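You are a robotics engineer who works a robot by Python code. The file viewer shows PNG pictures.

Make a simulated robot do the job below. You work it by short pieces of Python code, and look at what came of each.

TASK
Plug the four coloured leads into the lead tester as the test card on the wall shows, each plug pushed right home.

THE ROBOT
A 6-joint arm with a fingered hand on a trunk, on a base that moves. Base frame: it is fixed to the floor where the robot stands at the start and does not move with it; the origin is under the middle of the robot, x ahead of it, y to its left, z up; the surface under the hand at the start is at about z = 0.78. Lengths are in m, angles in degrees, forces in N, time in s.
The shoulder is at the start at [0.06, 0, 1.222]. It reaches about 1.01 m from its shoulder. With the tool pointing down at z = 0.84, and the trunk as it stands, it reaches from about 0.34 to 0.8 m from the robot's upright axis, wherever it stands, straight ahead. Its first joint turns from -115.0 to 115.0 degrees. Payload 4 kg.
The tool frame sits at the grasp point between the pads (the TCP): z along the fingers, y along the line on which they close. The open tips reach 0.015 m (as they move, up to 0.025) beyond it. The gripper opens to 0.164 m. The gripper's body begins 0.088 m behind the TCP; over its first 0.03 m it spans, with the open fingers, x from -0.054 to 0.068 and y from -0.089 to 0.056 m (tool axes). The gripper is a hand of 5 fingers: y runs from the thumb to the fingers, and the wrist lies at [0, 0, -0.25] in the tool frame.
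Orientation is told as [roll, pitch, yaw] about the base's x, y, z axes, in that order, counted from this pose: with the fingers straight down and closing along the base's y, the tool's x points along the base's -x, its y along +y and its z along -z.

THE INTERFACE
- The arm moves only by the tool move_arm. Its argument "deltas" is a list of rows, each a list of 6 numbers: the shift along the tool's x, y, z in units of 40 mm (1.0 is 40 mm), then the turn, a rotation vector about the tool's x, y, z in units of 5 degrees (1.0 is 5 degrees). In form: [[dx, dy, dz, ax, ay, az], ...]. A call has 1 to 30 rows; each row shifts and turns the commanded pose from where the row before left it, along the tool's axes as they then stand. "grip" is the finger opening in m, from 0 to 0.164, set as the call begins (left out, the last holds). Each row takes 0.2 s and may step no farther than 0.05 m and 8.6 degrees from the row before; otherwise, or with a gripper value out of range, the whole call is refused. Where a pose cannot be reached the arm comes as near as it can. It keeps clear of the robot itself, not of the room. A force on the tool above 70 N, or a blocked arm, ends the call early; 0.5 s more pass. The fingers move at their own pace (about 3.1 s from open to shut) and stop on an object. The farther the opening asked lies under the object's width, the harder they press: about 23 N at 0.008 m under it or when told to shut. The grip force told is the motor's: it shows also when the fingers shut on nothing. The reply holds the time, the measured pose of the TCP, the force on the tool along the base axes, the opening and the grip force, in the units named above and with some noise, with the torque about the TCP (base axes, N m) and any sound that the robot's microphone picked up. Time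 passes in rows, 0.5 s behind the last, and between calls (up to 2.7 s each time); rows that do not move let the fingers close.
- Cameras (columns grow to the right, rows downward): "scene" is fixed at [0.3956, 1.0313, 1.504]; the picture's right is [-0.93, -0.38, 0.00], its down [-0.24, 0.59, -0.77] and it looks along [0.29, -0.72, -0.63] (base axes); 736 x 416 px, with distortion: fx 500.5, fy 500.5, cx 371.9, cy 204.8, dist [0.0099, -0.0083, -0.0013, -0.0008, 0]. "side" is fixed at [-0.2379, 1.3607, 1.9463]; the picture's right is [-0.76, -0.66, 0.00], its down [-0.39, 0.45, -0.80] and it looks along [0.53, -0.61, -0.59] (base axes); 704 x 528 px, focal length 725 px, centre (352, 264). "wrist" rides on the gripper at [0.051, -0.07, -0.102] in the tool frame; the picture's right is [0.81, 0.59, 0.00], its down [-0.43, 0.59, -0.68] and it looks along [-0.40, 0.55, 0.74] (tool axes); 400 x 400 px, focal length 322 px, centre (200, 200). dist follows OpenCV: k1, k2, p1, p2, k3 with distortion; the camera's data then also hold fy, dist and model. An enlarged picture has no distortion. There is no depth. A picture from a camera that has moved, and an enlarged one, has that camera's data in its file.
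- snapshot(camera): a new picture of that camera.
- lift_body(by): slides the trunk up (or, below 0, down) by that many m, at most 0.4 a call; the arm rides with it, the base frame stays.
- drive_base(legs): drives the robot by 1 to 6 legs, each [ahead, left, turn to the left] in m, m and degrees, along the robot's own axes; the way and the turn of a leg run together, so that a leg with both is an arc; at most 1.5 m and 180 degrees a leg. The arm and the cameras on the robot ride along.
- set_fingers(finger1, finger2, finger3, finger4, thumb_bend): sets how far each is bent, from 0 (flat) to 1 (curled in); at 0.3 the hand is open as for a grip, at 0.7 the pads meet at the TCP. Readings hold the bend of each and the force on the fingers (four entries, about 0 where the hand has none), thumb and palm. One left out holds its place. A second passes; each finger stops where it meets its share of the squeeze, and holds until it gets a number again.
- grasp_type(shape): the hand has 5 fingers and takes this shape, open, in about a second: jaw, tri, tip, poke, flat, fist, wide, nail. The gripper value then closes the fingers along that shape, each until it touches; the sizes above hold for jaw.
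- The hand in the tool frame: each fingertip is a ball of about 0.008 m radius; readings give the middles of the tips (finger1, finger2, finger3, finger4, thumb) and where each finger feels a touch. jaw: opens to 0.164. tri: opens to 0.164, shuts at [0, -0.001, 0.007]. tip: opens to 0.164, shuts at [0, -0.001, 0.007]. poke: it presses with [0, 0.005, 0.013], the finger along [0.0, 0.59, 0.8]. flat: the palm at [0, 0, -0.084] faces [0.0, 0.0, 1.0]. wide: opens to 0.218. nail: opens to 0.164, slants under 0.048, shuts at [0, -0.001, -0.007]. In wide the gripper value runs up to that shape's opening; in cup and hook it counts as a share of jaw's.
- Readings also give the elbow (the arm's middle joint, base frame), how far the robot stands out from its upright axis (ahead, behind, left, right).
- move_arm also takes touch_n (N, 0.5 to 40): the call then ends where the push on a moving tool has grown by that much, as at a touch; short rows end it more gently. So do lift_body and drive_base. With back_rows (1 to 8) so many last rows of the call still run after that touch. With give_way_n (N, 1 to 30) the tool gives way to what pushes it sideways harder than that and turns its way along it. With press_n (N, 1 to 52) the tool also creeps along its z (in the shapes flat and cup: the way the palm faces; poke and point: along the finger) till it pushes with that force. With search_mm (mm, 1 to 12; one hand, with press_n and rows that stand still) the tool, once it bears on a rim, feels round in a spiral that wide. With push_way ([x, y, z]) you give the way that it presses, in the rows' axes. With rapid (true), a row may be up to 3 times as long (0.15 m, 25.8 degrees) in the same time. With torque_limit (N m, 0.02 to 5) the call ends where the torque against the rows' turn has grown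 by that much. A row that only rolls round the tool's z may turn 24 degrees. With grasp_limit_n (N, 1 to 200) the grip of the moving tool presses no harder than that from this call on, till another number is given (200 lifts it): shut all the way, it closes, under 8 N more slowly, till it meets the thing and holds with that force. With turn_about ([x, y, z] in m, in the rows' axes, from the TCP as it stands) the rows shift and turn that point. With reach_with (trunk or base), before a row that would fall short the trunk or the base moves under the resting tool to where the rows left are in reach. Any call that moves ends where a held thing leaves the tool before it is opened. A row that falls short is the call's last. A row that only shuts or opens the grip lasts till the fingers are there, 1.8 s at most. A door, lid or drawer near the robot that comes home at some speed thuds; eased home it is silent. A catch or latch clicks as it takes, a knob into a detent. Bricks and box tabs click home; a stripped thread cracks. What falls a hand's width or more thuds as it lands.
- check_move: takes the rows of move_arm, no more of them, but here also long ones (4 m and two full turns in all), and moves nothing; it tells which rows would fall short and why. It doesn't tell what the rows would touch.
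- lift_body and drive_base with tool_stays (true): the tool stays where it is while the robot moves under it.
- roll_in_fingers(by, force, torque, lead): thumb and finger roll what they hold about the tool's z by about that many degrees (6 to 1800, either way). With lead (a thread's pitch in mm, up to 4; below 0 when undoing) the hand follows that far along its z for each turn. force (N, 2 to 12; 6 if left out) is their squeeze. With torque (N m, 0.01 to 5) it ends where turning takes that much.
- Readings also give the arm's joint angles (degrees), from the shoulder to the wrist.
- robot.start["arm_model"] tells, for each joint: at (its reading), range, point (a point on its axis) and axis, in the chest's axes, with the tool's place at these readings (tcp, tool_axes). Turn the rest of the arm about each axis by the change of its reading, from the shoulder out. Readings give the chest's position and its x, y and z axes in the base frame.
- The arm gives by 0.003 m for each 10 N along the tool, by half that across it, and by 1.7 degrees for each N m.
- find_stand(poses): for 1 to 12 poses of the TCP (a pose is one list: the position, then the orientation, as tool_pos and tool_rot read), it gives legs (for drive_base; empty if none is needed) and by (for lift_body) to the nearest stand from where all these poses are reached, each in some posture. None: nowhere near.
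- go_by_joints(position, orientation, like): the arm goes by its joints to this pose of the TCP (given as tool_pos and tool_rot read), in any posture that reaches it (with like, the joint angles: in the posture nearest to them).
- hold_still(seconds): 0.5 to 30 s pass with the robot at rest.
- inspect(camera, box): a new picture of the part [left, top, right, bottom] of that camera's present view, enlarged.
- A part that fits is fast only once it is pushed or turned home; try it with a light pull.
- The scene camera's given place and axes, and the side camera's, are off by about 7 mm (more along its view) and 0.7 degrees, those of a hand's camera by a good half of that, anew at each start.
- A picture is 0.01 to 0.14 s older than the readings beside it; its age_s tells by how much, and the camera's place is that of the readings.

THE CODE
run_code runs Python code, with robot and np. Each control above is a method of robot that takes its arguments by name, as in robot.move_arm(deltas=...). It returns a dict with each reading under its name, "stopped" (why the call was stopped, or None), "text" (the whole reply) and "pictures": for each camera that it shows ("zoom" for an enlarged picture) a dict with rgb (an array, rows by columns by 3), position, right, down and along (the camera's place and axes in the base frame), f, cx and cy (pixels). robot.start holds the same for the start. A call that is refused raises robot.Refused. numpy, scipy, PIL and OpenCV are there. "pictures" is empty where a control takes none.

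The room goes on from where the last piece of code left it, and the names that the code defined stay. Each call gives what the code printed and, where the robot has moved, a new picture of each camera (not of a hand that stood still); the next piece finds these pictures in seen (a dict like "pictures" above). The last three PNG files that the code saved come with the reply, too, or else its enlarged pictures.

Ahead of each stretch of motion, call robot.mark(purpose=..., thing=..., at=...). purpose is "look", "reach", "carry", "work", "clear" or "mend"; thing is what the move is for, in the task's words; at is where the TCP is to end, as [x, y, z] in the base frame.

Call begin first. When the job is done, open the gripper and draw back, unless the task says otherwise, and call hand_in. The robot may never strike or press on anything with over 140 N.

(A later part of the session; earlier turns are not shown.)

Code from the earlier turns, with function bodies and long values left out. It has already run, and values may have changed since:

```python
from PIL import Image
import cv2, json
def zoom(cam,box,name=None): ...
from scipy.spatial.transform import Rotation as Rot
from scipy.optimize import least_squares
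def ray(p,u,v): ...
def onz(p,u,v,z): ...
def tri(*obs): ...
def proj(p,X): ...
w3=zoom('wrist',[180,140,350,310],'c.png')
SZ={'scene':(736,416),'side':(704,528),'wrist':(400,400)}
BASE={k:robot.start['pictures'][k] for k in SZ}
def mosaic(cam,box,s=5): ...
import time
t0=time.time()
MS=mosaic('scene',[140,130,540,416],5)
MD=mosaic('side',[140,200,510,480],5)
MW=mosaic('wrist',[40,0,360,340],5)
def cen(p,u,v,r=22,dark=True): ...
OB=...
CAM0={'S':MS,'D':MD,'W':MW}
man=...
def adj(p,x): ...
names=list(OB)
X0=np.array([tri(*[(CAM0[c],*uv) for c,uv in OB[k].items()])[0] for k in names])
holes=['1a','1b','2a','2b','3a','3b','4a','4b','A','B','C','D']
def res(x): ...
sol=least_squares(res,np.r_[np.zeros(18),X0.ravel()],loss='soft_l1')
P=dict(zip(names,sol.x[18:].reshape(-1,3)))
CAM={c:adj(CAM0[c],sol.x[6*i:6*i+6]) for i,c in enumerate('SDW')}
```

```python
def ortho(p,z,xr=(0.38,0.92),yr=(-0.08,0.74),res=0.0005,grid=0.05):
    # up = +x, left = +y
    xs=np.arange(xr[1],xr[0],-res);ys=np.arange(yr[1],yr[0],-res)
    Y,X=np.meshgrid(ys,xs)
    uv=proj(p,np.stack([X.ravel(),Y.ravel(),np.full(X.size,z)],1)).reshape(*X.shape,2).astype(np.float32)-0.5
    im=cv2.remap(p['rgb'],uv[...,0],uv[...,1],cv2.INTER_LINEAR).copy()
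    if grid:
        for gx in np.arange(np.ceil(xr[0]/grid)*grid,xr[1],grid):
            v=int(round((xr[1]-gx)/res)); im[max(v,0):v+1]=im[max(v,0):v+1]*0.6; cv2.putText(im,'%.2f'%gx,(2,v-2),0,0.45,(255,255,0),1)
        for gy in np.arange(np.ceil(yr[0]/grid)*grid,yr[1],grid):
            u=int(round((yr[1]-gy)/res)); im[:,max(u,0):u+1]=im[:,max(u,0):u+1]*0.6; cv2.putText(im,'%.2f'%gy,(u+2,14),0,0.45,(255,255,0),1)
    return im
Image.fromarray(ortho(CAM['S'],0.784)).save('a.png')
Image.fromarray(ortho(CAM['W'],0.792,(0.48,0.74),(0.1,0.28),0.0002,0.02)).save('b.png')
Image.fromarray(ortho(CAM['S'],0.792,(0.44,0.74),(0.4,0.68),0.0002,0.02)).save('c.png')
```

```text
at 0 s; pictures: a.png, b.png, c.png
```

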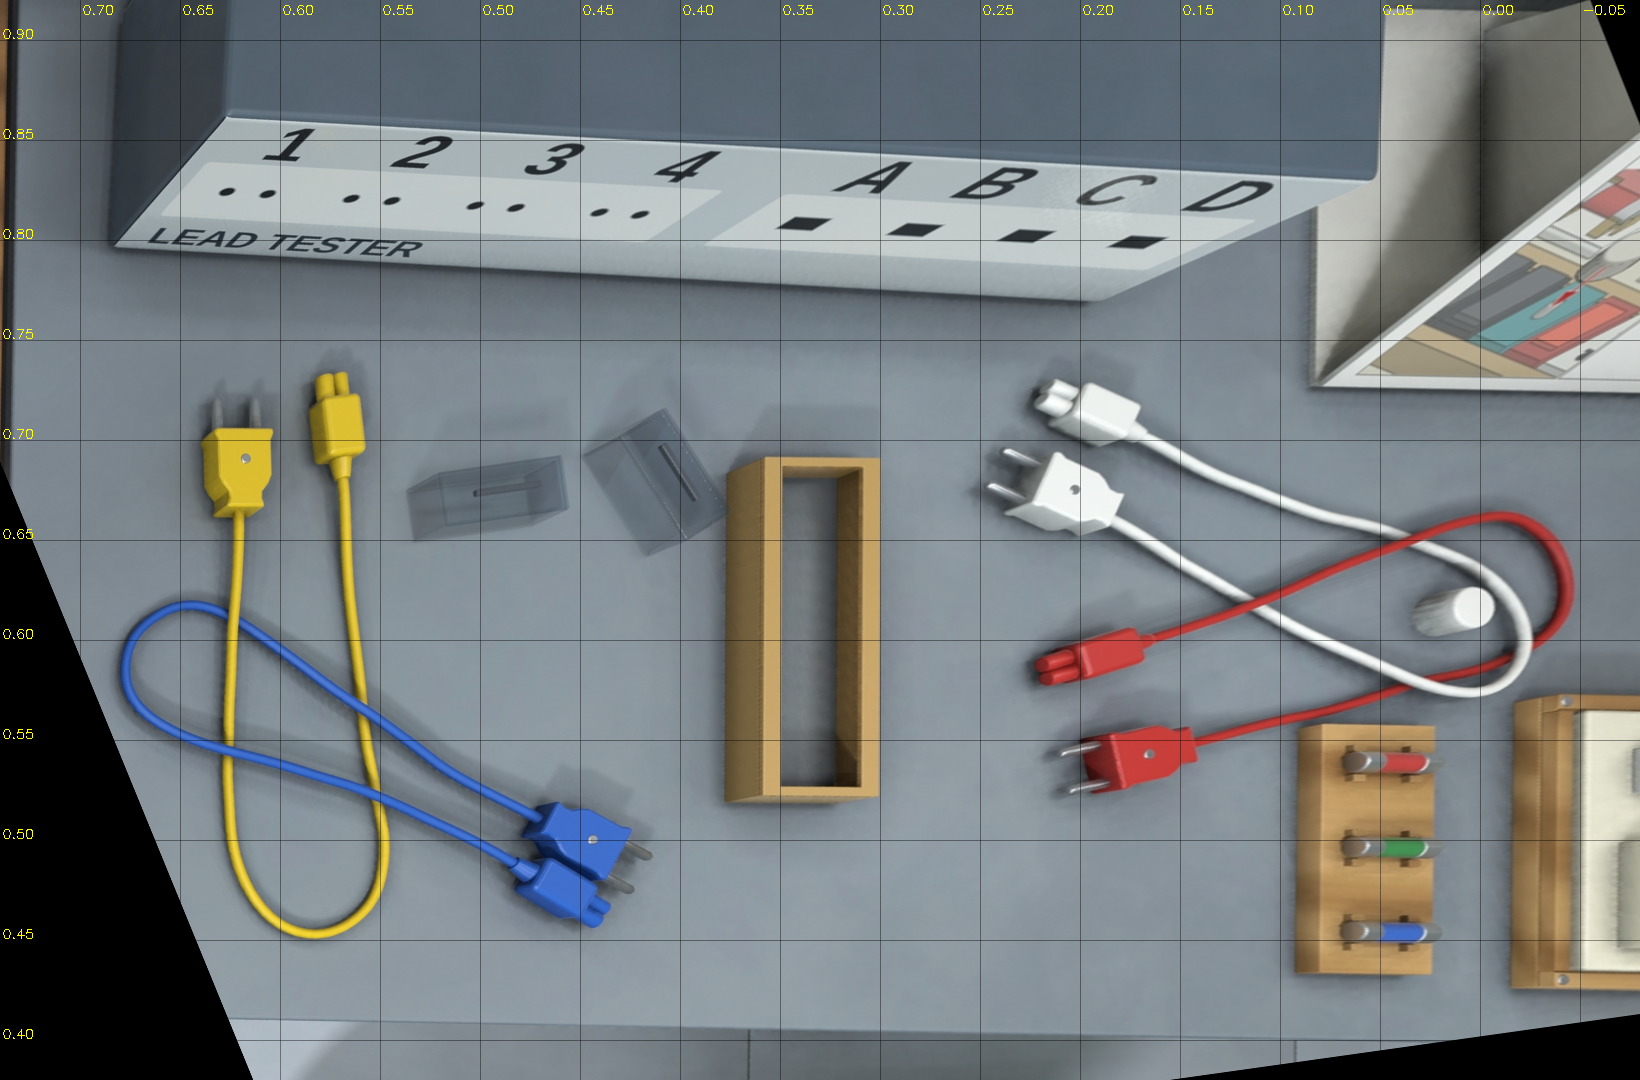

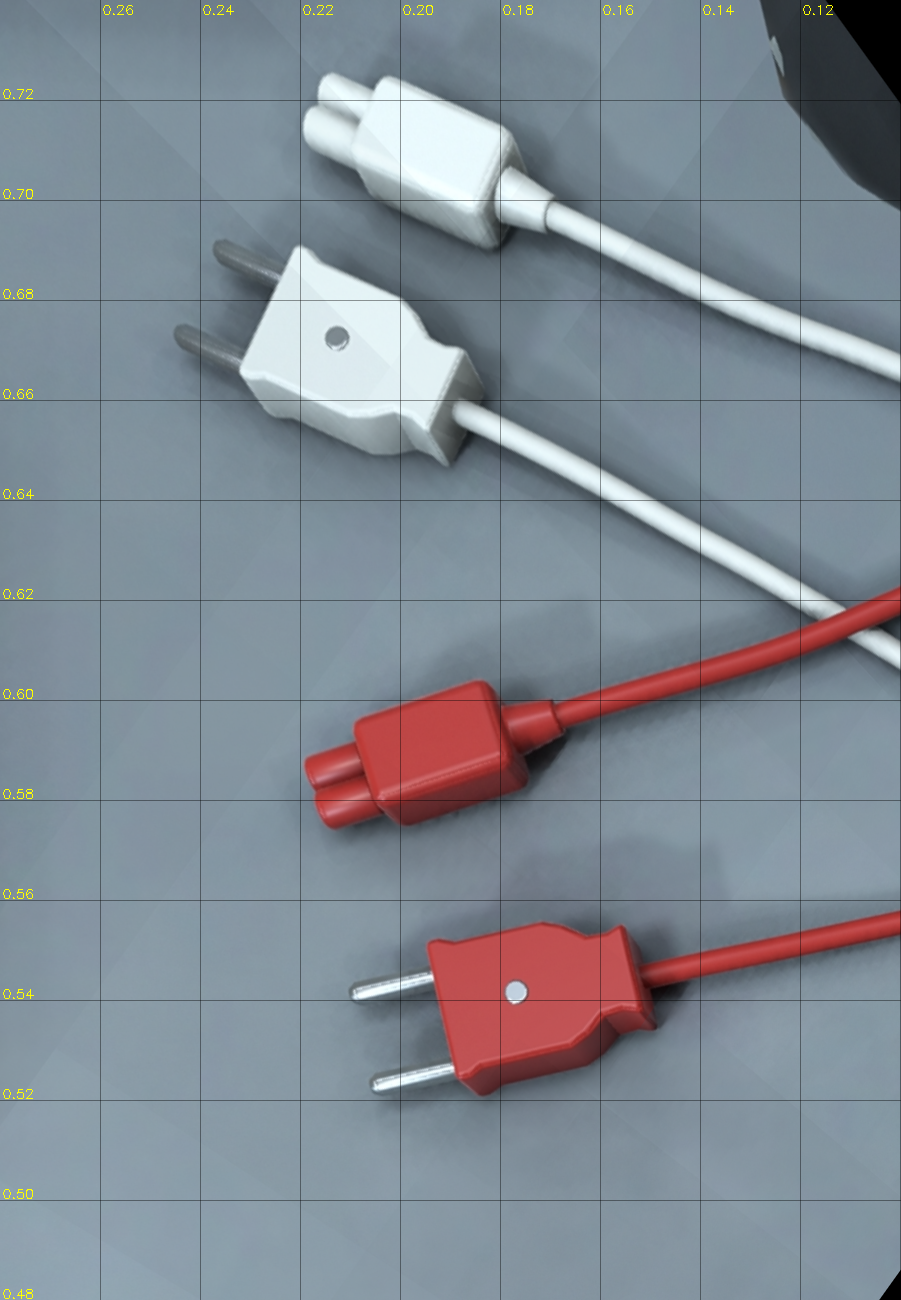

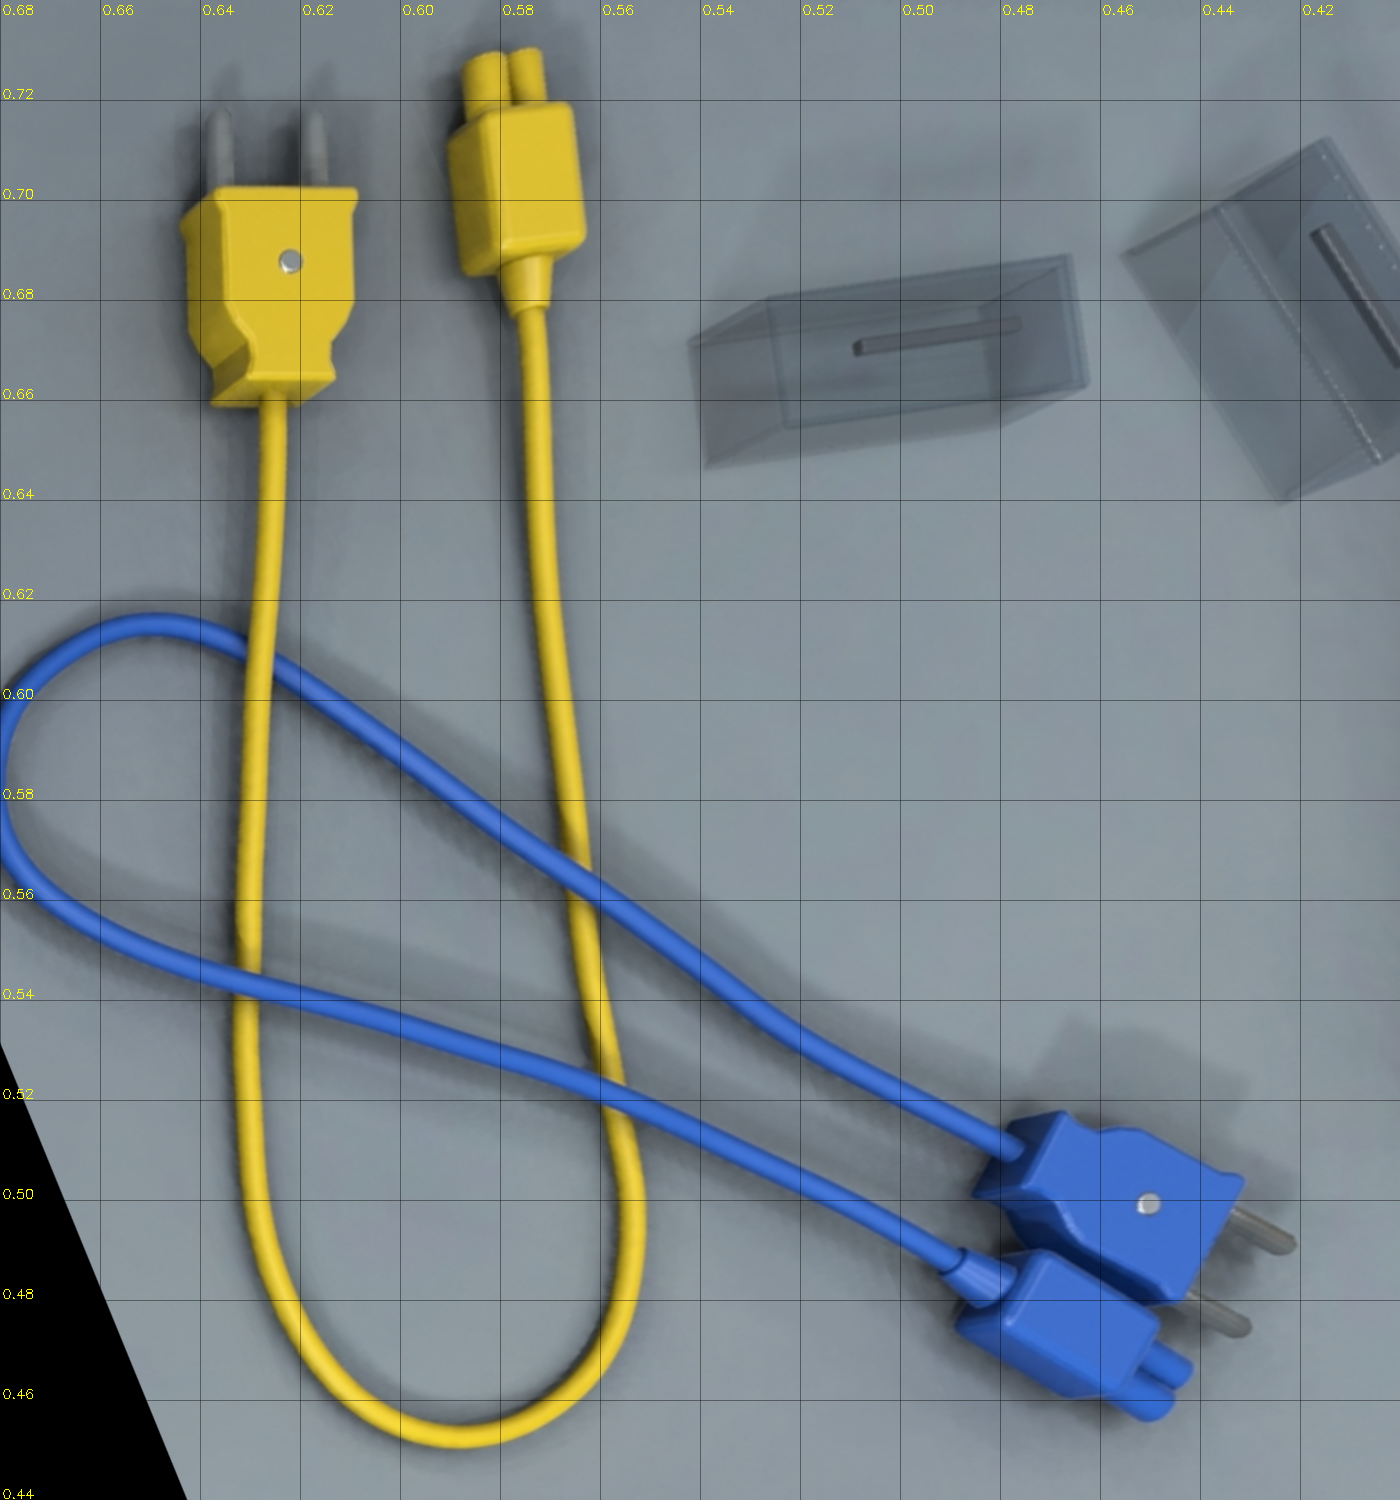

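```python
HS=mosaic('scene',[460,0,610,125],6)
HD=mosaic('side',[415,60,545,230],6)
Image.fromarray(HS['rgb']).save('a.png');Image.fromarray(HD['rgb']).save('b.png')
print(robot.start['text'])
```

```text
time: 0.0
tool_pos: [0.4666, 0.1276, 1.1002]
tool_rot: [0.0, 0.0, 0.0]
contact_force: [0.2, 0.6, 0.0]
moment: [0.01, 0.0, 0.01]
opening: 0.1641
gripper_force: 0.1
shape: jaw
bend: [0.3, 0.3, 0.3, 0.3, 0.3]
finger forces: [0.0, 0.0, 0.0, 0.1, 0.0, 0.0]
fingertips: [[0.0853, -0.0284, 0.0058], [0.0528, 0.0729, 0.0072], [-0.0538, 0.0725, 0.0076], [-0.084, -0.0278, 0.0063], [0.0004, -0.0898, 0.007]]
joint angles: [-17.1, 6.9, 0.0, 120.7, 0.0, 52.4, -72.9]
elbow: [0.1358, 0.0226, 1.5647]
trunk travel left (down, up): [-0.75, 0.24]
robot x, y, heading: [-0.0016, 0.0003, 0.0]
stands out: [0.564, 0.308, 0.308, 0.308]
chest position: [0.0003, 0.0012, 1.2204]
chest axes: [[1.0, 0.0, -0.0009], [0.0, 1.0, -0.0012], [0.0009, 0.0012, 1.0]]
at 0 s; pictures: a.png, b.png
```

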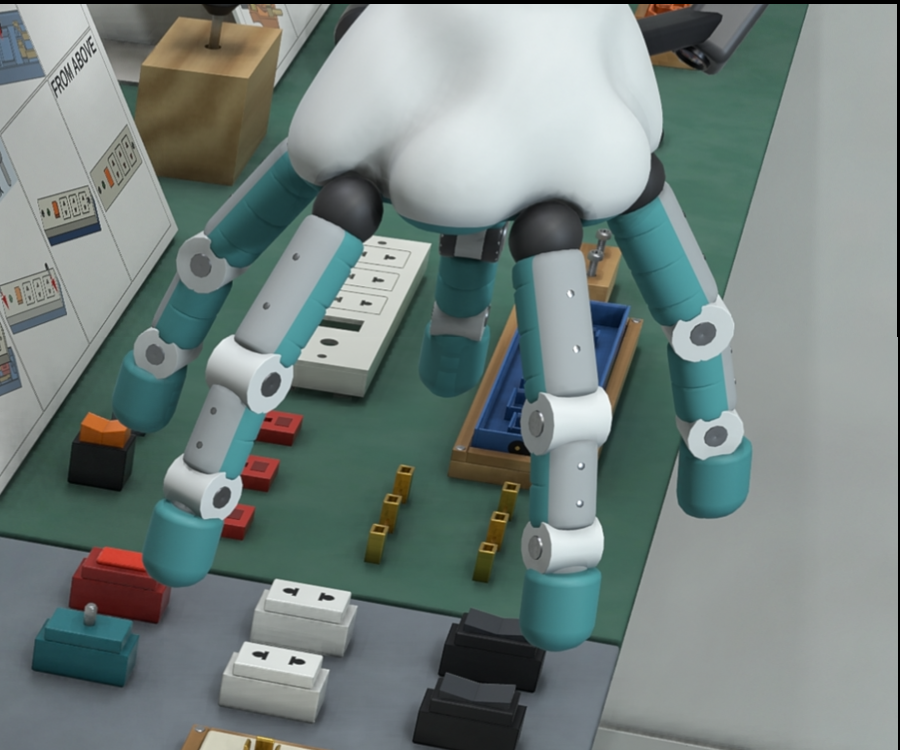

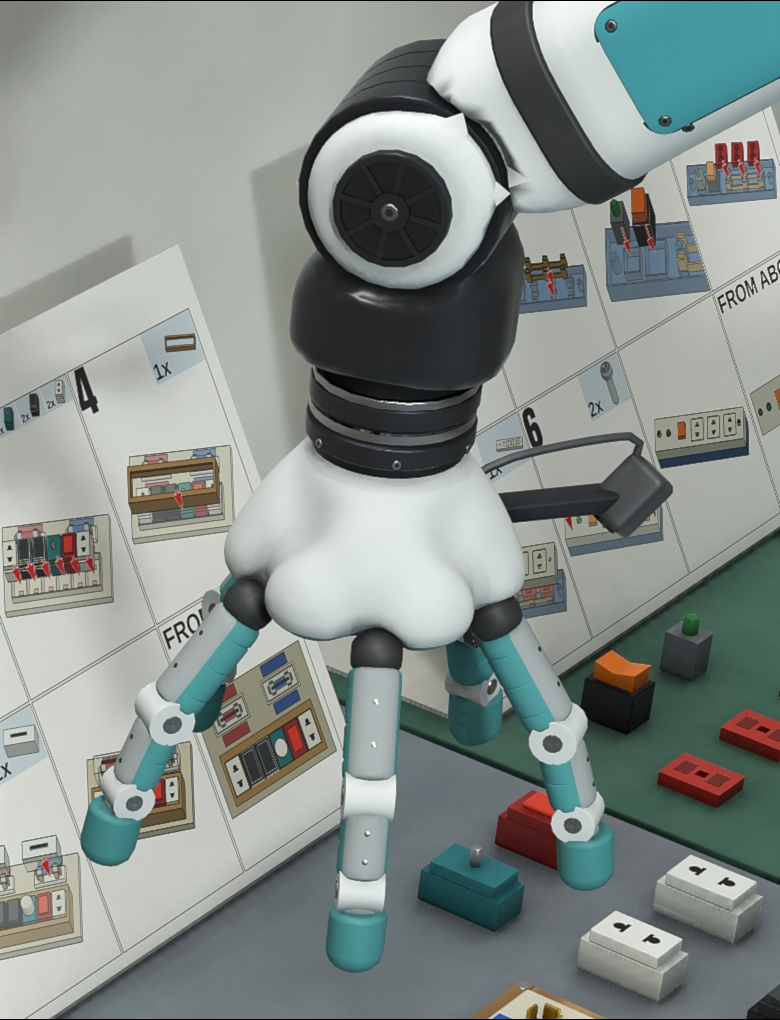

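```python
R0=np.array([[-1,0,0],[0,1,0],[0,0,-1.]])
def Rof(r): return Rot.from_euler('xyz',r['tool_rot'],degrees=True).as_matrix()@R0
def rpy(R): return Rot.from_matrix(R@R0.T).as_euler('xyz',degrees=True)
LOG=[]
def show(r,keys=('time','tool_pos','tool_rot','contact_force','moment','opening','gripper_force','bend','finger forces','fingertips','joint angles','stopped')):
    global last
    last=r; LOG.append({k:v for k,v in r.items() if k!='pictures'})
    for k in keys:
        if k in r: print(k+':',r[k])
    known=set(robot.start.keys())
    for k in r:
        if k not in known: print('*',k,':',r[k])
    return r
def pose(p,R): return [float(x) for x in p]+[float(x) for x in rpy(R)]
Rt=Rot.from_euler('y',-28,degrees=True).as_matrix()@R0
print(robot.find_stand(poses=[pose([0.61,0.02,0.8],R0),pose([0.77,0.645,0.84],Rt),pose([0.75,0.23,0.84],Rt),pose([0.47,0.46,0.795],R0)]))
robot.mark(purpose='reach',thing='leads and lead tester',at=[0.547,0.458,1.10])
r=show(robot.drive_base(legs=[[0.08,0.33,0]]))
print(r['robot x, y, heading'])
r=show(robot.grasp_type(shape='tip'))
print(r['text'])
```

```text
{'stopped': None, 'text': 'legs: [[0.225, 0.225, 0.0]]\nby: 0.0', 'legs': [[0.225, 0.225, 0.0]], 'by': 0.0, 'pictures': {}}
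time: 2.6
tool_pos: [0.5467, 0.4548, 1.0995]
tool_rot: [-0.1, 0.1, -0.1]
contact_force: [0.0, 0.2, 0.6]
moment: [0.02, 0.0, 0.03]
opening: 0.1641
gripper_force: 0.1
bend: [0.3, 0.3, 0.3, 0.3, 0.3]
finger forces: [0.1, 0.1, 0.0, 0.1, 0.0, 0.0]
fingertips: [[0.0853, -0.0284, 0.0058], [0.0528, 0.0729, 0.0072], [-0.0538, 0.0725, 0.0076], [-0.084, -0.0278, 0.0063], [0.0004, -0.0898, 0.007]]
joint angles: [-17.2, 7.0, 0.0, 120.6, -0.1, 52.4, -72.8]
stopped: None
[0.0811, 0.3289, -0.2]
time: 3.5
tool_pos: [0.5475, 0.4533, 1.1007]
tool_rot: [-0.2, 0.1, -0.3]
contact_force: [-0.1, -0.3, -0.7]
moment: [-0.02, 0.0, -0.03]
opening: 0.1641
gripper_force: 0.1
bend: [0.0, 0.3, 0.3, 0.0, 0.23]
finger forces: [0.1, 0.0, 0.0, 0.1, 0.0, 0.0]
fingertips: [[0.1116, -0.0362, -0.0104], [0.0528, 0.0729, 0.0072], [-0.0538, 0.0725, 0.0076], [-0.1124, -0.0359, -0.0099], [0.0004, -0.0898, 0.007]]
joint angles: [-17.1, 7.0, 0.0, 120.7, 0.0, 52.4, -72.9]
stopped: None
time: 3.5
tool_pos: [0.5475, 0.4533, 1.1007]
tool_rot: [-0.2, 0.1, -0.3]
contact_force: [-0.1, -0.3, -0.7]
moment: [-0.02, 0.0, -0.03]
opening: 0.1641
gripper_force: 0.1
shape: tip
bend: [0.0, 0.3, 0.3, 0.0, 0.23]
finger forces: [0.1, 0.0, 0.0, 0.1, 0.0, 0.0]
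fingertips: [[0.1116, -0.0362, -0.0104], [0.0528, 0.0729, 0.0072], [-0.0538, 0.0725, 0.0076], [-0.1124, -0.0359, -0.0099], [0.0004, -0.0898, 0.007]]
joint angles: [-17.1, 7.0, 0.0, 120.7, 0.0, 52.4, -72.9]
elbow: [0.2195, 0.3541, 1.5686]
trunk travel left (down, up): [-0.75, 0.24]
robot x, y, heading: [0.0812, 0.3289, -0.2]
stands out: [0.593, 0.328, 0.308, 0.308]
chest position: [0.0803, 0.3303, 1.2223]
chest axes: [[1.0, -0.0033, -0.0009], [0.0033, 1.0, -0.0012], [0.0009, 0.0012, 1.0]]
at 4 s; pictures: scene, wrist, side
```

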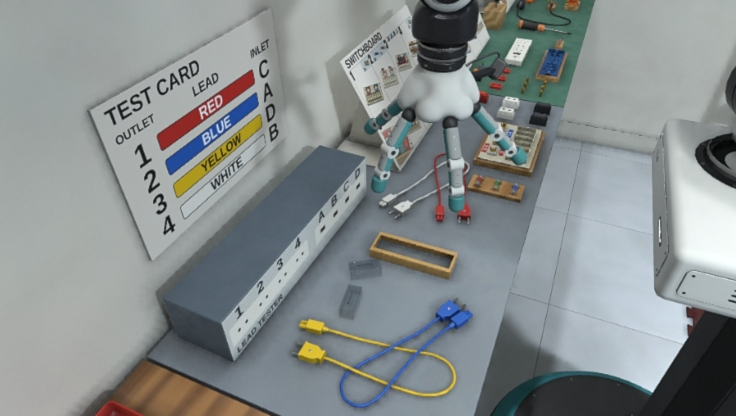

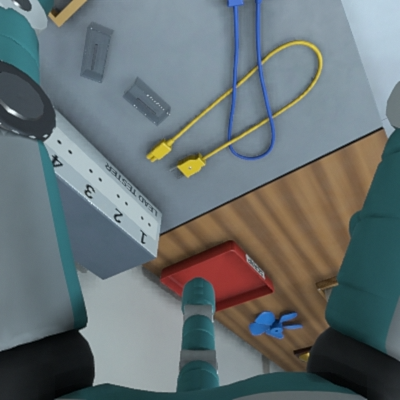

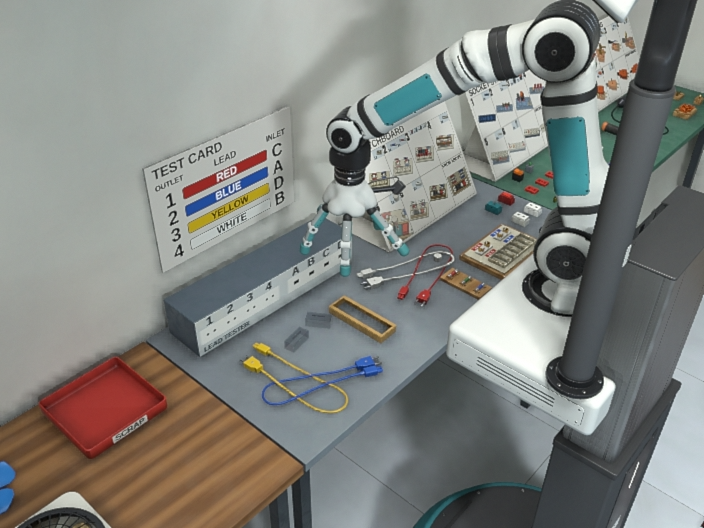

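```python
for i in range(3):
    q=robot.inspect(camera='wrist',box=[100,100,200,200]); print(q.get('time'),q.get('tool_pos'),q['pictures']['zoom']['position'],q['pictures']['zoom']['along'])
MW2=mosaic('wrist',[40,0,340,280],4)
Image.fromarray(MW2['rgb']).save('a.png')
r=show(robot.set_fingers(finger1=1.0))
H1=mosaic('side',[290,160,420,290],5)
H2=mosaic('scene',[360,60,510,220],5)
Image.fromarray(H1['rgb']).save('b.png');Image.fromarray(H2['rgb']).save('c.png')
```

```text
None None [0.4958 0.3833 1.2021] [ 0.3971  0.5452 -0.7382]
None None [0.4958 0.3833 1.2021] [ 0.3971  0.5452 -0.7382]
None None [0.4958 0.3833 1.2021] [ 0.3971  0.5452 -0.7382]
time: 5.6
tool_pos: [0.5468, 0.4526, 1.1008]
tool_rot: [-0.2, 0.1, -0.3]
contact_force: [-0.5, 0.1, 0.3]
moment: [0.01, -0.02, -0.01]
opening: 0.0725
gripper_force: 0.1
bend: [0.51, 0.3, 0.3, 0.0, 0.3]
finger forces: [0.0, 0.0, 0.0, 0.1, 0.0, 0.0]
fingertips: [[0.0422, -0.0133, 0.0146], [0.0528, 0.0729, 0.0072], [-0.0538, 0.0725, 0.0076], [-0.1134, -0.0368, -0.0108], [0.0004, -0.0898, 0.007]]
joint angles: [-17.0, 6.6, 0.0, 120.9, 0.0, 52.5, -72.9]
stopped: None
* mean force : [0.24, 0.19, 0.15]
at 6 s; pictures: scene, wrist, side, a.png, b.png, c.png
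```

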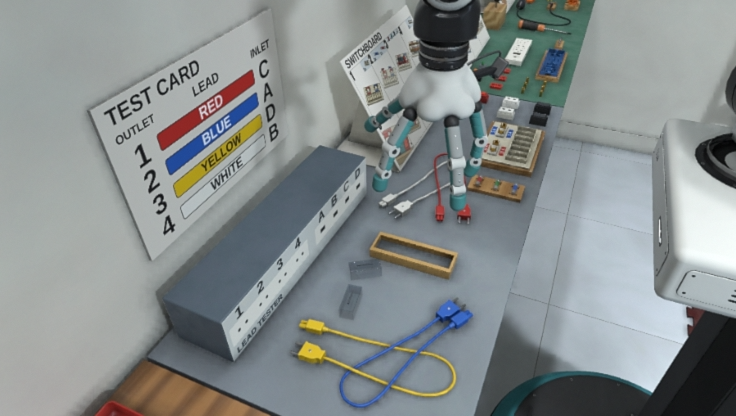

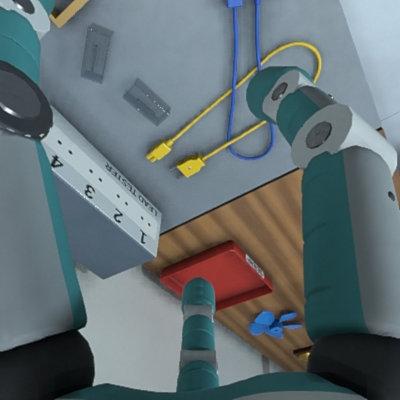

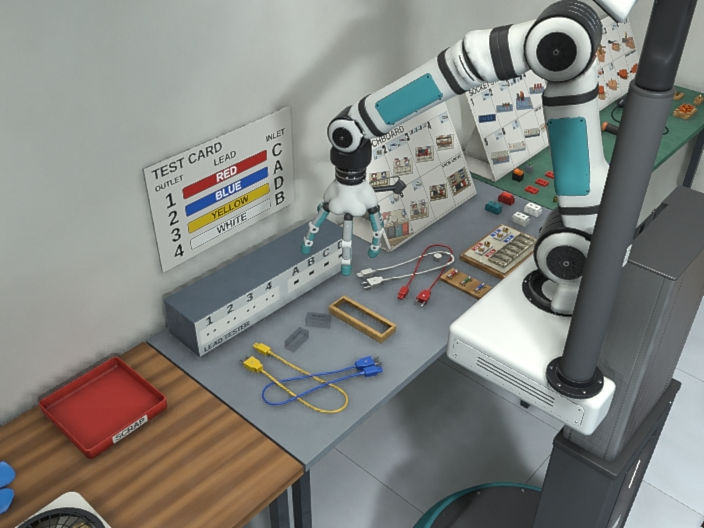

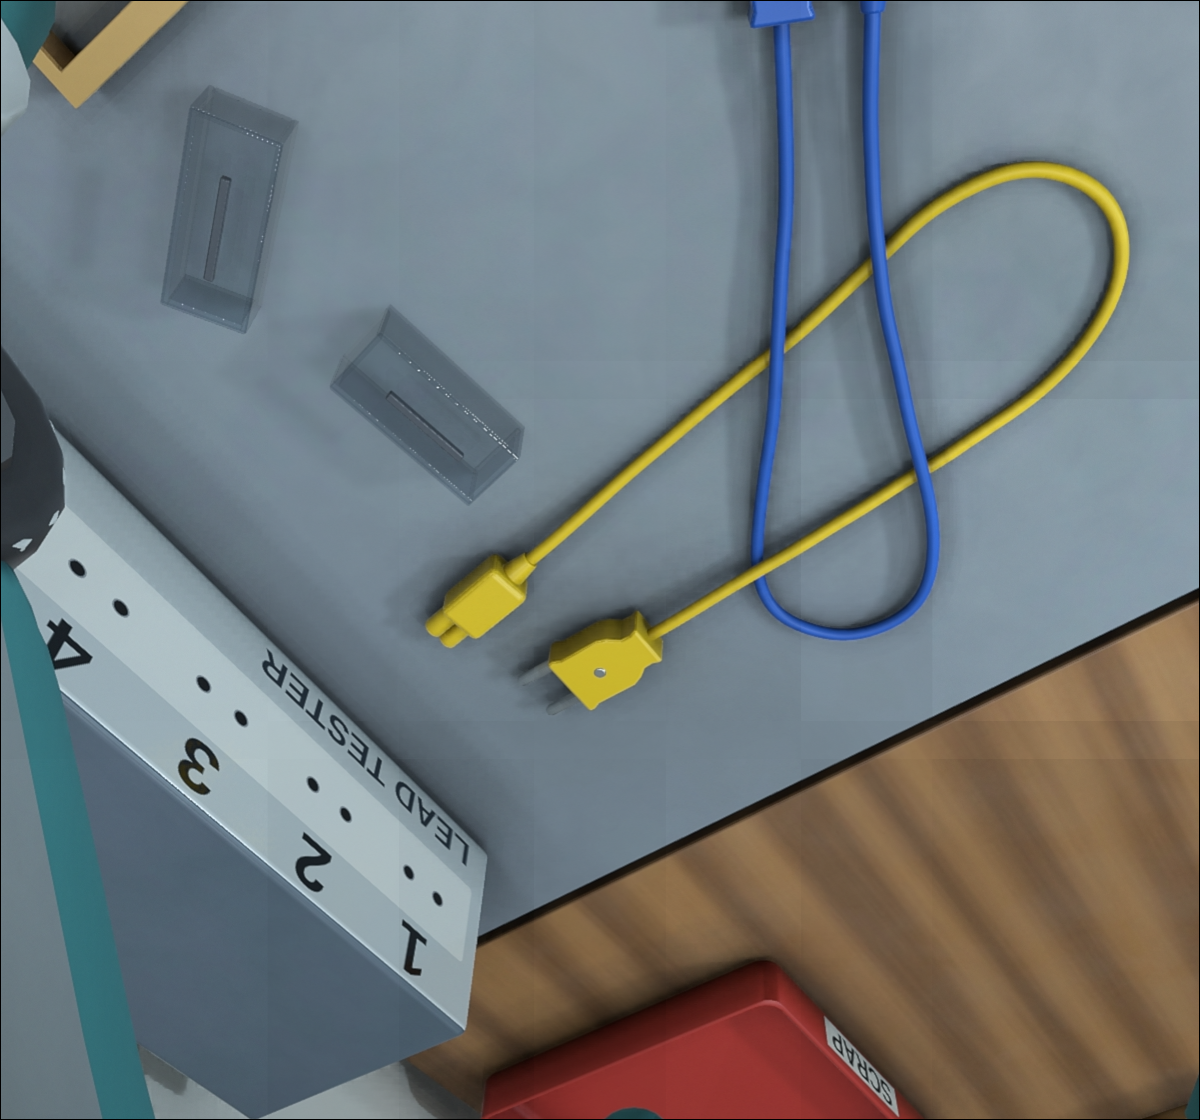

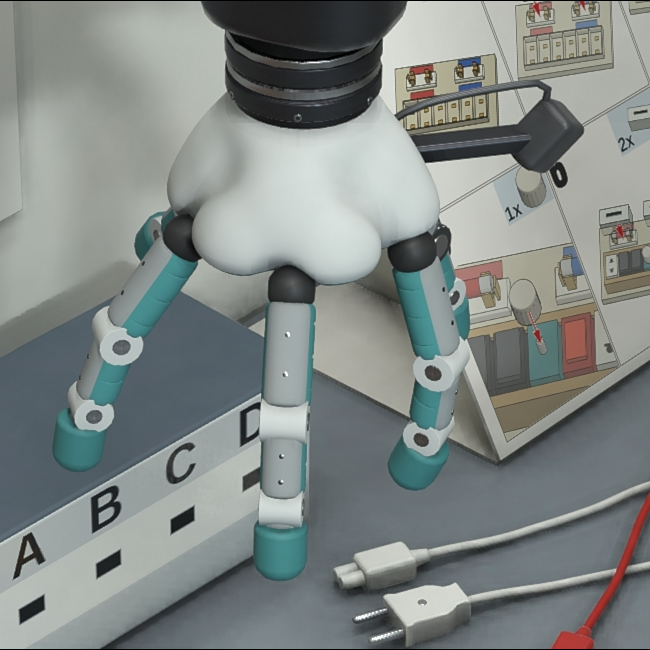

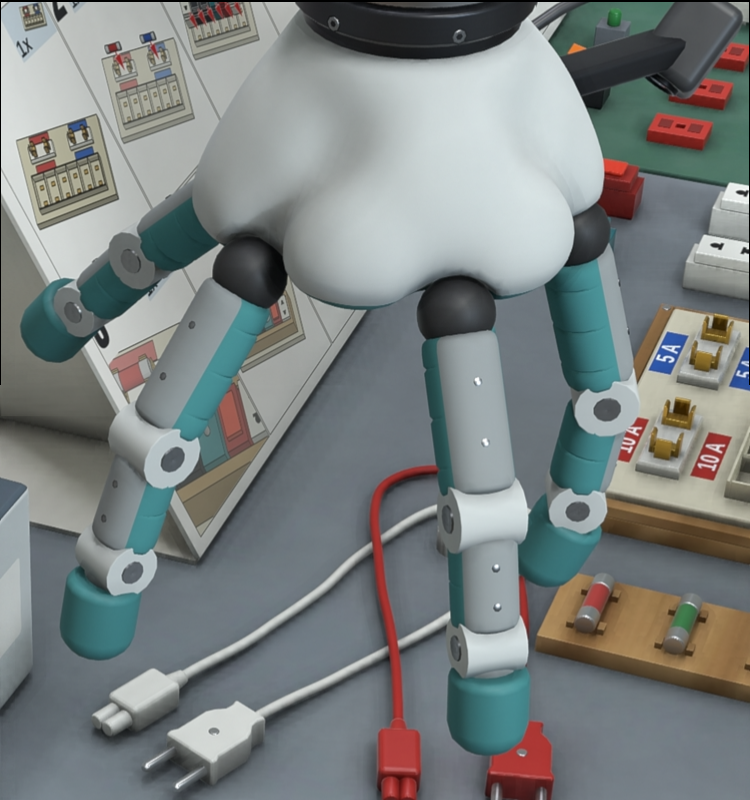

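```python
r=show(robot.hold_still(seconds=2))
H1=mosaic('side',[290,160,420,290],5)
Image.fromarray(H1['rgb']).save('b.png')
```

```text
time: 7.6
tool_pos: [0.5469, 0.4527, 1.1005]
tool_rot: [-0.2, 0.1, -0.3]
contact_force: [0.3, 0.2, 0.3]
moment: [-0.01, 0.01, 0.0]
opening: 0.0906
gripper_force: 0.1
bend: [0.92, 0.3, 0.3, 0.0, 0.32]
finger forces: [0.1, 0.0, 0.1, 0.0, 0.1, 0.1]
fingertips: [[-0.0202, 0.007, -0.0305], [0.0528, 0.0729, 0.0072], [-0.0538, 0.0725, 0.0076], [-0.1134, -0.0368, -0.0108], [0.0004, -0.0898, 0.007]]
joint angles: [-17.0, 6.7, 0.0, 120.9, 0.0, 52.5, -72.9]
stopped: None
* mean force : [-0.12, 0.15, -0.07]
at 8 s; pictures: scene, wrist, side, b.png
```

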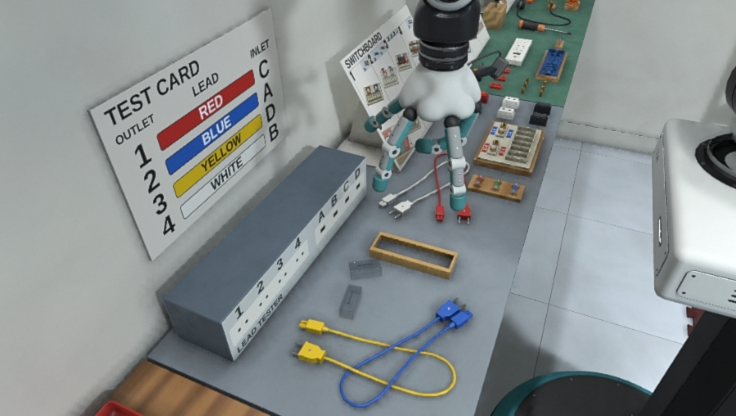

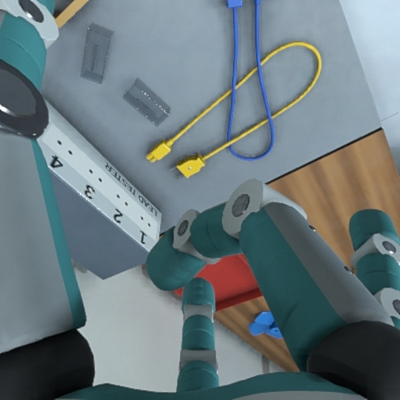

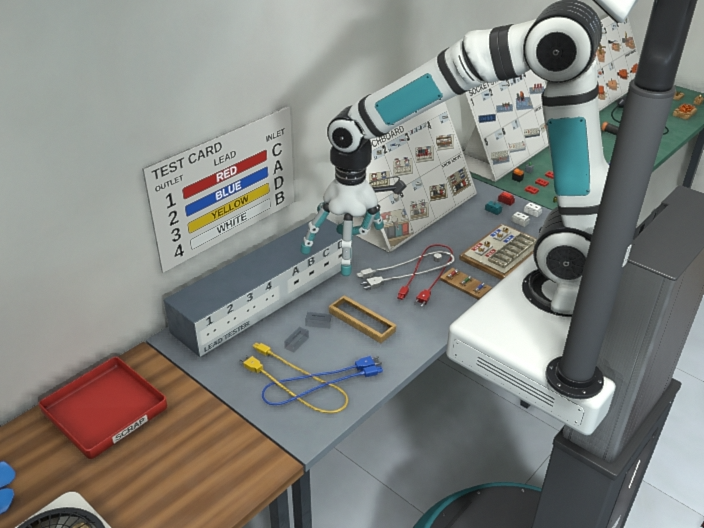

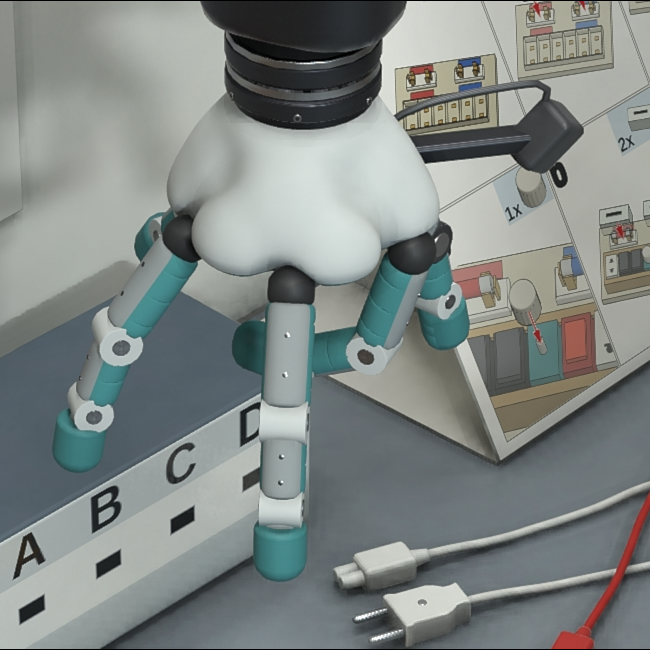

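```python
CAM0['W2']=MW2
o2={'1a':(437,899),'1b':(408,872),'2a':(346,814),'2b':(313,784),'3a':(240,718),'3b':(203,684),'4a':(121,607),'4b':(77,568)}
for k,uv in o2.items(): OB[k]['W2']=cen(MW2,*uv,r=14)
OB['Ys']['W2']=(600.5,672.5); OB['f4']['W2']=(77,108); OB['t_bl']['W2']=(488,853); OB['tl']['W2']=(465,1030)
WR=['W','W2']
def axes(p): return np.stack([p['right'],p['down'],p['along']],1)
def wadj(p,m,n=np.zeros(6)):
    # m: mount error in camera axes, n: reading noise in base axes
    A=axes(p); q=dict(p)
    B=Rot.from_rotvec(n[3:]).as_matrix()@A@Rot.from_rotvec(m[3:]).as_matrix()
    q['position']=p['position']+A@m[:3]+n[:3]
    q['right'],q['down'],q['along']=B.T
    return q
def BA(verbose=True):
    global P,CAM,MOUNT,XS,XD,names
    names=list(OB); n0=18+6*len(WR)
    X0=np.array([P[k] if k in P else tri(*[(CAM.get(c,CAM0[c]),*uv) for c,uv in OB[k].items()])[0] for k in names])
    def cams(x):
        d={'S':adj(MS,x[:6]),'D':adj(MD,x[6:12])}
        for i,c in enumerate(WR): d[c]=wadj(CAM0[c],x[12:18],x[18+6*i:24+6*i])
        return d
    def res(x):
        cs=cams(x); P=dict(zip(names,x[n0:].reshape(-1,3))); r=[]
        for i in range(3+len(WR)):
            sp,sr=(0.005,0.5) if i<2 else ((0.0027,0.28) if i==2 else (0.0008,0.1))
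            r+=list(x[6*i:6*i+3]/sp)+list(np.degrees(x[6*i+3:6*i+6])/sr)
        for k in names:
            s=0.5 if k in holes else (1 if k.endswith('s') else 2.5)
            for c,uv in OB[k].items(): r+=list((proj(cs[c],P[k])-uv)/s)
        def same(ks,s):
            z=np.array([P[k][2] for k in ks]); return list((z-z.mean())/s)
        r+=same(holes,0.0002)+same(['f1','f2','f3','f4'],0.0005)+same([k for k in names if k.startswith('t_')],0.001)+same(['Ys','Bs','Ws','Rs'],0.001)+same(['tl','tr'],0.001)
        r+=list((P['tl']-P['t_bl'])[:2]/0.001)+list((P['tr']-P['t_br'])[:2]/0.001)
        return np.array(r)
    sol=least_squares(res,np.r_[np.zeros(n0),X0.ravel()],loss='soft_l1',f_scale=2,x_scale=0.001)
    P=dict(zip(names,sol.x[n0:].reshape(-1,3))); CAM=cams(sol.x); MOUNT=sol.x[12:18]; XS=sol.x[:6]; XD=sol.x[6:12]
    print(sol.cost); print(sol.x[:n0].reshape(-1,6)*[1000,1000,1000,57.3,57.3,57.3])
    if verbose:
        for k in names: print(k,P[k],max(np.abs(proj(CAM[c],P[k])-uv).max() for c,uv in OB[k].items()).round(1))
BA()
print('cap top',tri((CAM['S'],1559,175.5),(CAM['D'],1489,279.5)))
def crop(p,box,s=3):
    return Image.fromarray(p['rgb'][box[1]:box[3],box[0]:box[2]]).resize(((box[2]-box[0])*s,(box[3]-box[1])*s),Image.BICUBIC)
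crop(MS,[1500,130,1620,230],6).save('a.png'); crop(MD,[1430,235,1550,335],6).save('b.png')
Image.fromarray(zoom('scene',[420,70,560,190])['rgb']).save('c.png')
```

```text
9.998103132172657
[[ 4.9717  0.2373 -1.2972  0.2151 -0.435   0.3905]
 [-0.412   3.6852 -1.418  -0.0502  0.6661  0.0261]
 [ 0.3167 -0.6333 -1.7151 -0.0278  0.279  -0.2645]
 [-0.2234  0.2172 -0.2865 -0.0057  0.0545  0.0623]
 [ 0.1181 -0.3158  0.3596  0.0101 -0.0544 -0.0154]]
1a [0.7959 0.6546 0.8312] 0.2
1b [0.7948 0.6356 0.8313] 0.1
2a [0.7926 0.5967 0.8313] 0.1
2b [0.7915 0.5778 0.8313] 0.1
3a [0.7894 0.5388 0.8313] 0.1
3b [0.7883 0.5199 0.8313] 0.1
4a [0.7861 0.481  0.8313] 0.1
4b [0.7851 0.462  0.8313] 0.1
A [0.781  0.3856 0.8313] 0.0
B [0.7781 0.3337 0.8313] 0.1
C [0.7752 0.2818 0.8313] 0.2
D [0.7724 0.2299 0.8313] 0.1
Ys [0.6874 0.6229 0.7914] 0.4
Bs [0.4988 0.4516 0.7921] 0.4
Ws [0.6722 0.2122 0.791 ] 0.2
Rs [0.5412 0.1764 0.7913] 0.4
f1 [0.6854 0.3144 0.7965] 1.0
f2 [0.5195 0.3161 0.7968] 1.1
f3 [0.5201 0.3727 0.7967] 0.7
f4 [0.6859 0.3712 0.7965] 0.6
t_f3 [0.5197 0.3735 0.7784] 0.5
t_f2 [0.5191 0.3158 0.7777] 1.8
t_f4 [0.6847 0.3728 0.7784] 0.9
t_br [0.7715 0.1881 0.7788] 1.8
t_bl [0.7987 0.6827 0.779 ] 1.5
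tl [0.7988 0.6824 0.8817] 1.3
tr [0.7712 0.188  0.8816] 0.8
fb [0.5572 0.0831 0.7865] 2.1
cap top (array([0.6148, 0.0131, 0.7884]), [0.0001, 0.0001])
at 8 s; pictures: a.png, b.png, c.png
```

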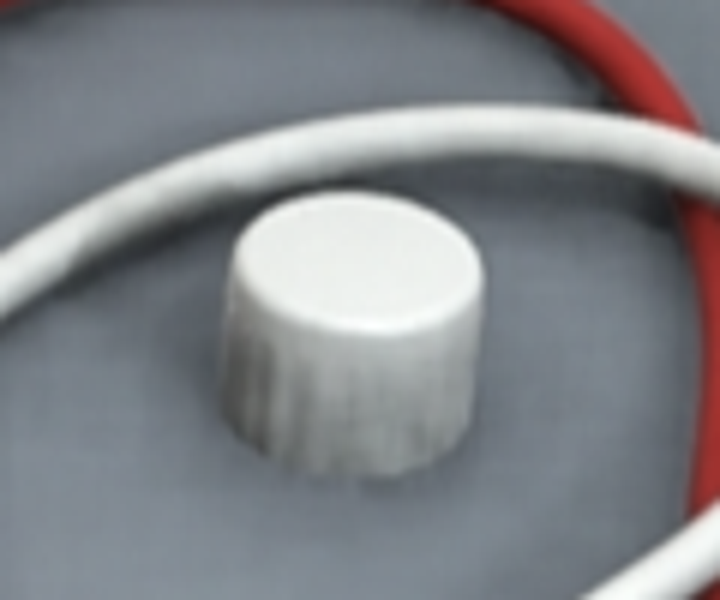

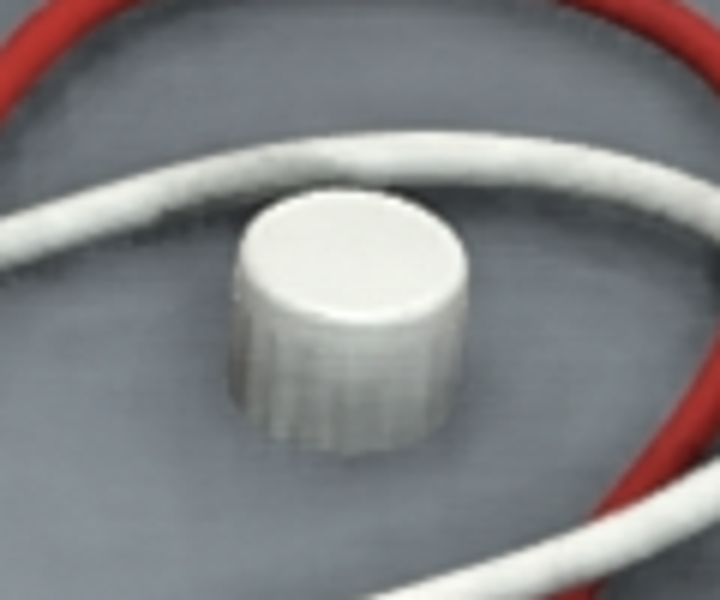

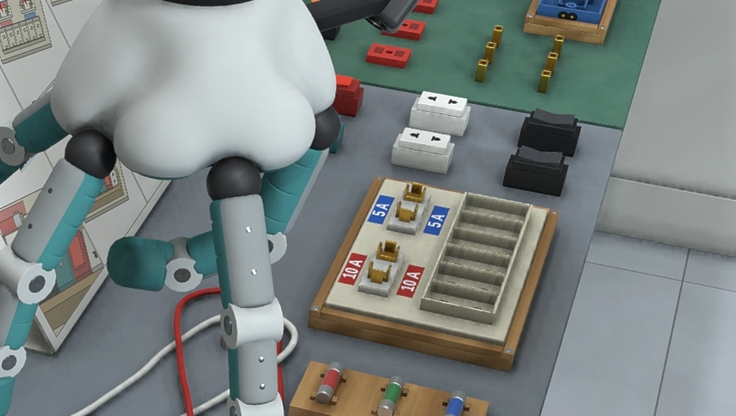

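```python
from scipy.interpolate import CubicSpline, PchipInterpolator
from scipy.spatial.transform import Slerp, RotationSpline
ZT=0.779
capP=tri((CAM['S'],1559.7,173.7),(CAM['D'],1488.8,277.5))[0]; print(capP, onz(CAM['S'],1559.7,173.7,ZT+0.0145), onz(CAM['D'],1488.8,277.5,ZT+0.0145))
def Rz(a): return Rot.from_euler('z',a,degrees=True).as_matrix()
def Ry(a): return Rot.from_euler('y',a,degrees=True).as_matrix()
def Rx(a): return Rot.from_euler('x',a,degrees=True).as_matrix()
def Rg(yaw,tilt=30): return Rz(yaw)@Ry(-tilt)@Rz(-18)@R0
def ztip(r): return np.interp(r,[0.008,0.017,0.022,0.03,0.044,0.06,0.09],[0.007,0.0102,0.0116,0.0133,0.0146,0.0139,0.007])
def pinch(r): return np.array([0.294*r,-0.0955*r,ztip(r)])
def tcp_for(c,R,r): return np.asarray(c,float)-R@pinch(r)
def meanpose(rs):
    return np.mean([r['tool_pos'] for r in rs],0), Rot.from_matrix([Rof(r) for r in rs]).mean().as_matrix()
CUR=list(meanpose(LOG[-3:]))
def plan(way,v=0.18,w=30,ease=True,start=None):
    p0,Ra=start or CUR
    ps=np.array([p0]+[np.asarray(p,float) for p,R in way]); Rs=Rot.from_matrix([Ra]+[R for p,R in way])
    seg=np.maximum(np.maximum(np.linalg.norm(np.diff(ps,axis=0),axis=1)/v,np.degrees((Rs[:-1].inv()*Rs[1:]).magnitude())/w),1e-3)
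    s=np.r_[0,np.cumsum(seg)]
    fp=PchipInterpolator(s,ps) if len(s)>2 else (lambda t: ps[0]+np.outer(t/s[-1],ps[1]-ps[0]))
    fr=Slerp(s,Rs)
    n=max(1,int(np.ceil(s[-1]/0.2))+(2 if ease else 0))
    while True:
        sp=np.ones(n)
        if ease and n>=4: sp[0]=0.35;sp[1]=0.75;sp[-1]=0.25;sp[-2]=0.65
        t=np.clip(np.r_[0,np.cumsum(sp)]/sp.sum()*s[-1],0,s[-1])
        P_=fp(t);R_=fr(t).as_matrix()
        rows=[list(R_[i].T@(P_[i+1]-P_[i])/0.04)+list(np.degrees(Rot.from_matrix(R_[i].T@R_[i+1]).as_rotvec())/5) for i in range(n)]
        a=np.array(rows)
        if np.linalg.norm(a[:,:3],axis=1).max()<1.22 and np.linalg.norm(a[:,3:],axis=1).max()<1.68: break
        n+=1
    return [[float(x) for x in r] for r in rows]
def go(way,v=0.18,w=30,ease=True,still=0,quiet=False,**kw):
    global CUR
    rows=plan(way,v,w,ease)+[[0.]*6]*still
    if not kw:
        for i in range(0,1):
            c=robot.check_move(deltas=rows[:30])
            if not quiet: print('check:',c['text'][:300])
    L=np.linalg.norm(np.asarray(way[-1][0])-CUR[0])
    for i in range(0,len(rows),30):
        r=robot.move_arm(deltas=rows[i:i+30],**kw)
        if r['stopped']: break
    show(r,('time','tool_pos','tool_rot','contact_force','moment','bend','finger forces','joint angles','stopped'))
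    pm,Rm=np.array(r['tool_pos']),Rof(r); pt,Rt=np.asarray(way[-1][0],float),way[-1][1]
    e=Rot.from_matrix(Rm@Rt.T).as_rotvec()
    print('rows',len(rows),'err mm',np.round((pm-pt)*1000,1),'deg',np.round(np.degrees(e),2))
    if r['stopped'] or np.linalg.norm(pm-pt)>0.004: CUR=[pm,Rm]
    else:
        k=0.5 if L>0.1 else 0.0
        CUR=[pt+k*(pm-pt),Rot.from_rotvec(k*e).as_matrix()@Rt]
    return r
def fingers(**kw):
    return show(robot.set_fingers(**kw),('time','tool_pos','contact_force','opening','gripper_force','bend','finger forces','fingertips','stopped'))
capC=np.array([0.6125,0.0195,ZT+0.0105])
Rc=Rg(0,18)
hov=tcp_for(capC+[0,0,0.07],Rc,0.019)
robot.mark(purpose='reach',thing='white cap lying inside the loops of the leads',at=[float(x) for x in tcp_for(capC,Rc,0.019)])
fingers(finger1=1.0,finger2=0.6,finger3=0.0,finger4=0.0,thumb_bend=0.6)
r=go([(np.array([0.595,0.12,0.97]),Rg(0,15)),(hov,Rc)],v=0.2)
print(r['fingertips'])
```

```text
[0.6144 0.0143 0.7905] [0.6134 0.0187 0.7935] [0.6121 0.0178 0.7935]
time: 8.9
tool_pos: [0.5469, 0.4527, 1.1005]
contact_force: [0.0, -0.3, 0.1]
opening: 0.0524
gripper_force: 0.0
bend: [1.0, 0.51, 0.0, 0.01, 0.6]
finger forces: [0.0, 0.0, 0.0, 0.0, 0.0, 0.1]
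fingertips: [[-0.0203, 0.0066, -0.0476], [0.0264, 0.0361, 0.0114], [-0.0694, 0.095, -0.011], [-0.1114, -0.0363, -0.0112], [0.0005, -0.0287, 0.0072]]
stopped: None
* mean force : [-0.27, 0.06, -0.06]
check: every row is in reach
fingertips at the last pose, as now bent (base frame): [[0.621, 0.02, 0.923], [0.606, 0.062, 0.856], [0.702, 0.089, 0.911], [0.702, -0.049, 0.911], [0.609, -0.008, 0.862]]
time: 13.1
tool_pos: [0.6162, 0.0181, 0.8718]
tool_rot: [5.7, -17.0, -18.5]
contact_force: [-1.3, 0.2, 0.2]
moment: [-0.04, -0.02, -0.02]
bend: [1.0, 0.6, 0.0, 0.01, 0.6]
finger forces: [0.1, 0.0, 0.0, 0.0, 0.0, 0.1]
joint angles: [37.7, 44.5, 0.0, 106.8, 38.2, 18.1, -145.6]
stopped: None
* joints allow a turn about the tool's z of : [320.0, -30.0]
rows 15 err mm [ 1.4 -1.4  0.3] deg [-0.    0.1   0.35]
[[-0.0203, 0.0066, -0.0476], [0.0168, 0.0231, 0.0067], [-0.0694, 0.095, -0.011], [-0.1114, -0.0363, -0.0112], [-0.0003, -0.0281, 0.0063]]
at 13 s; pictures: scene, wrist, side
```

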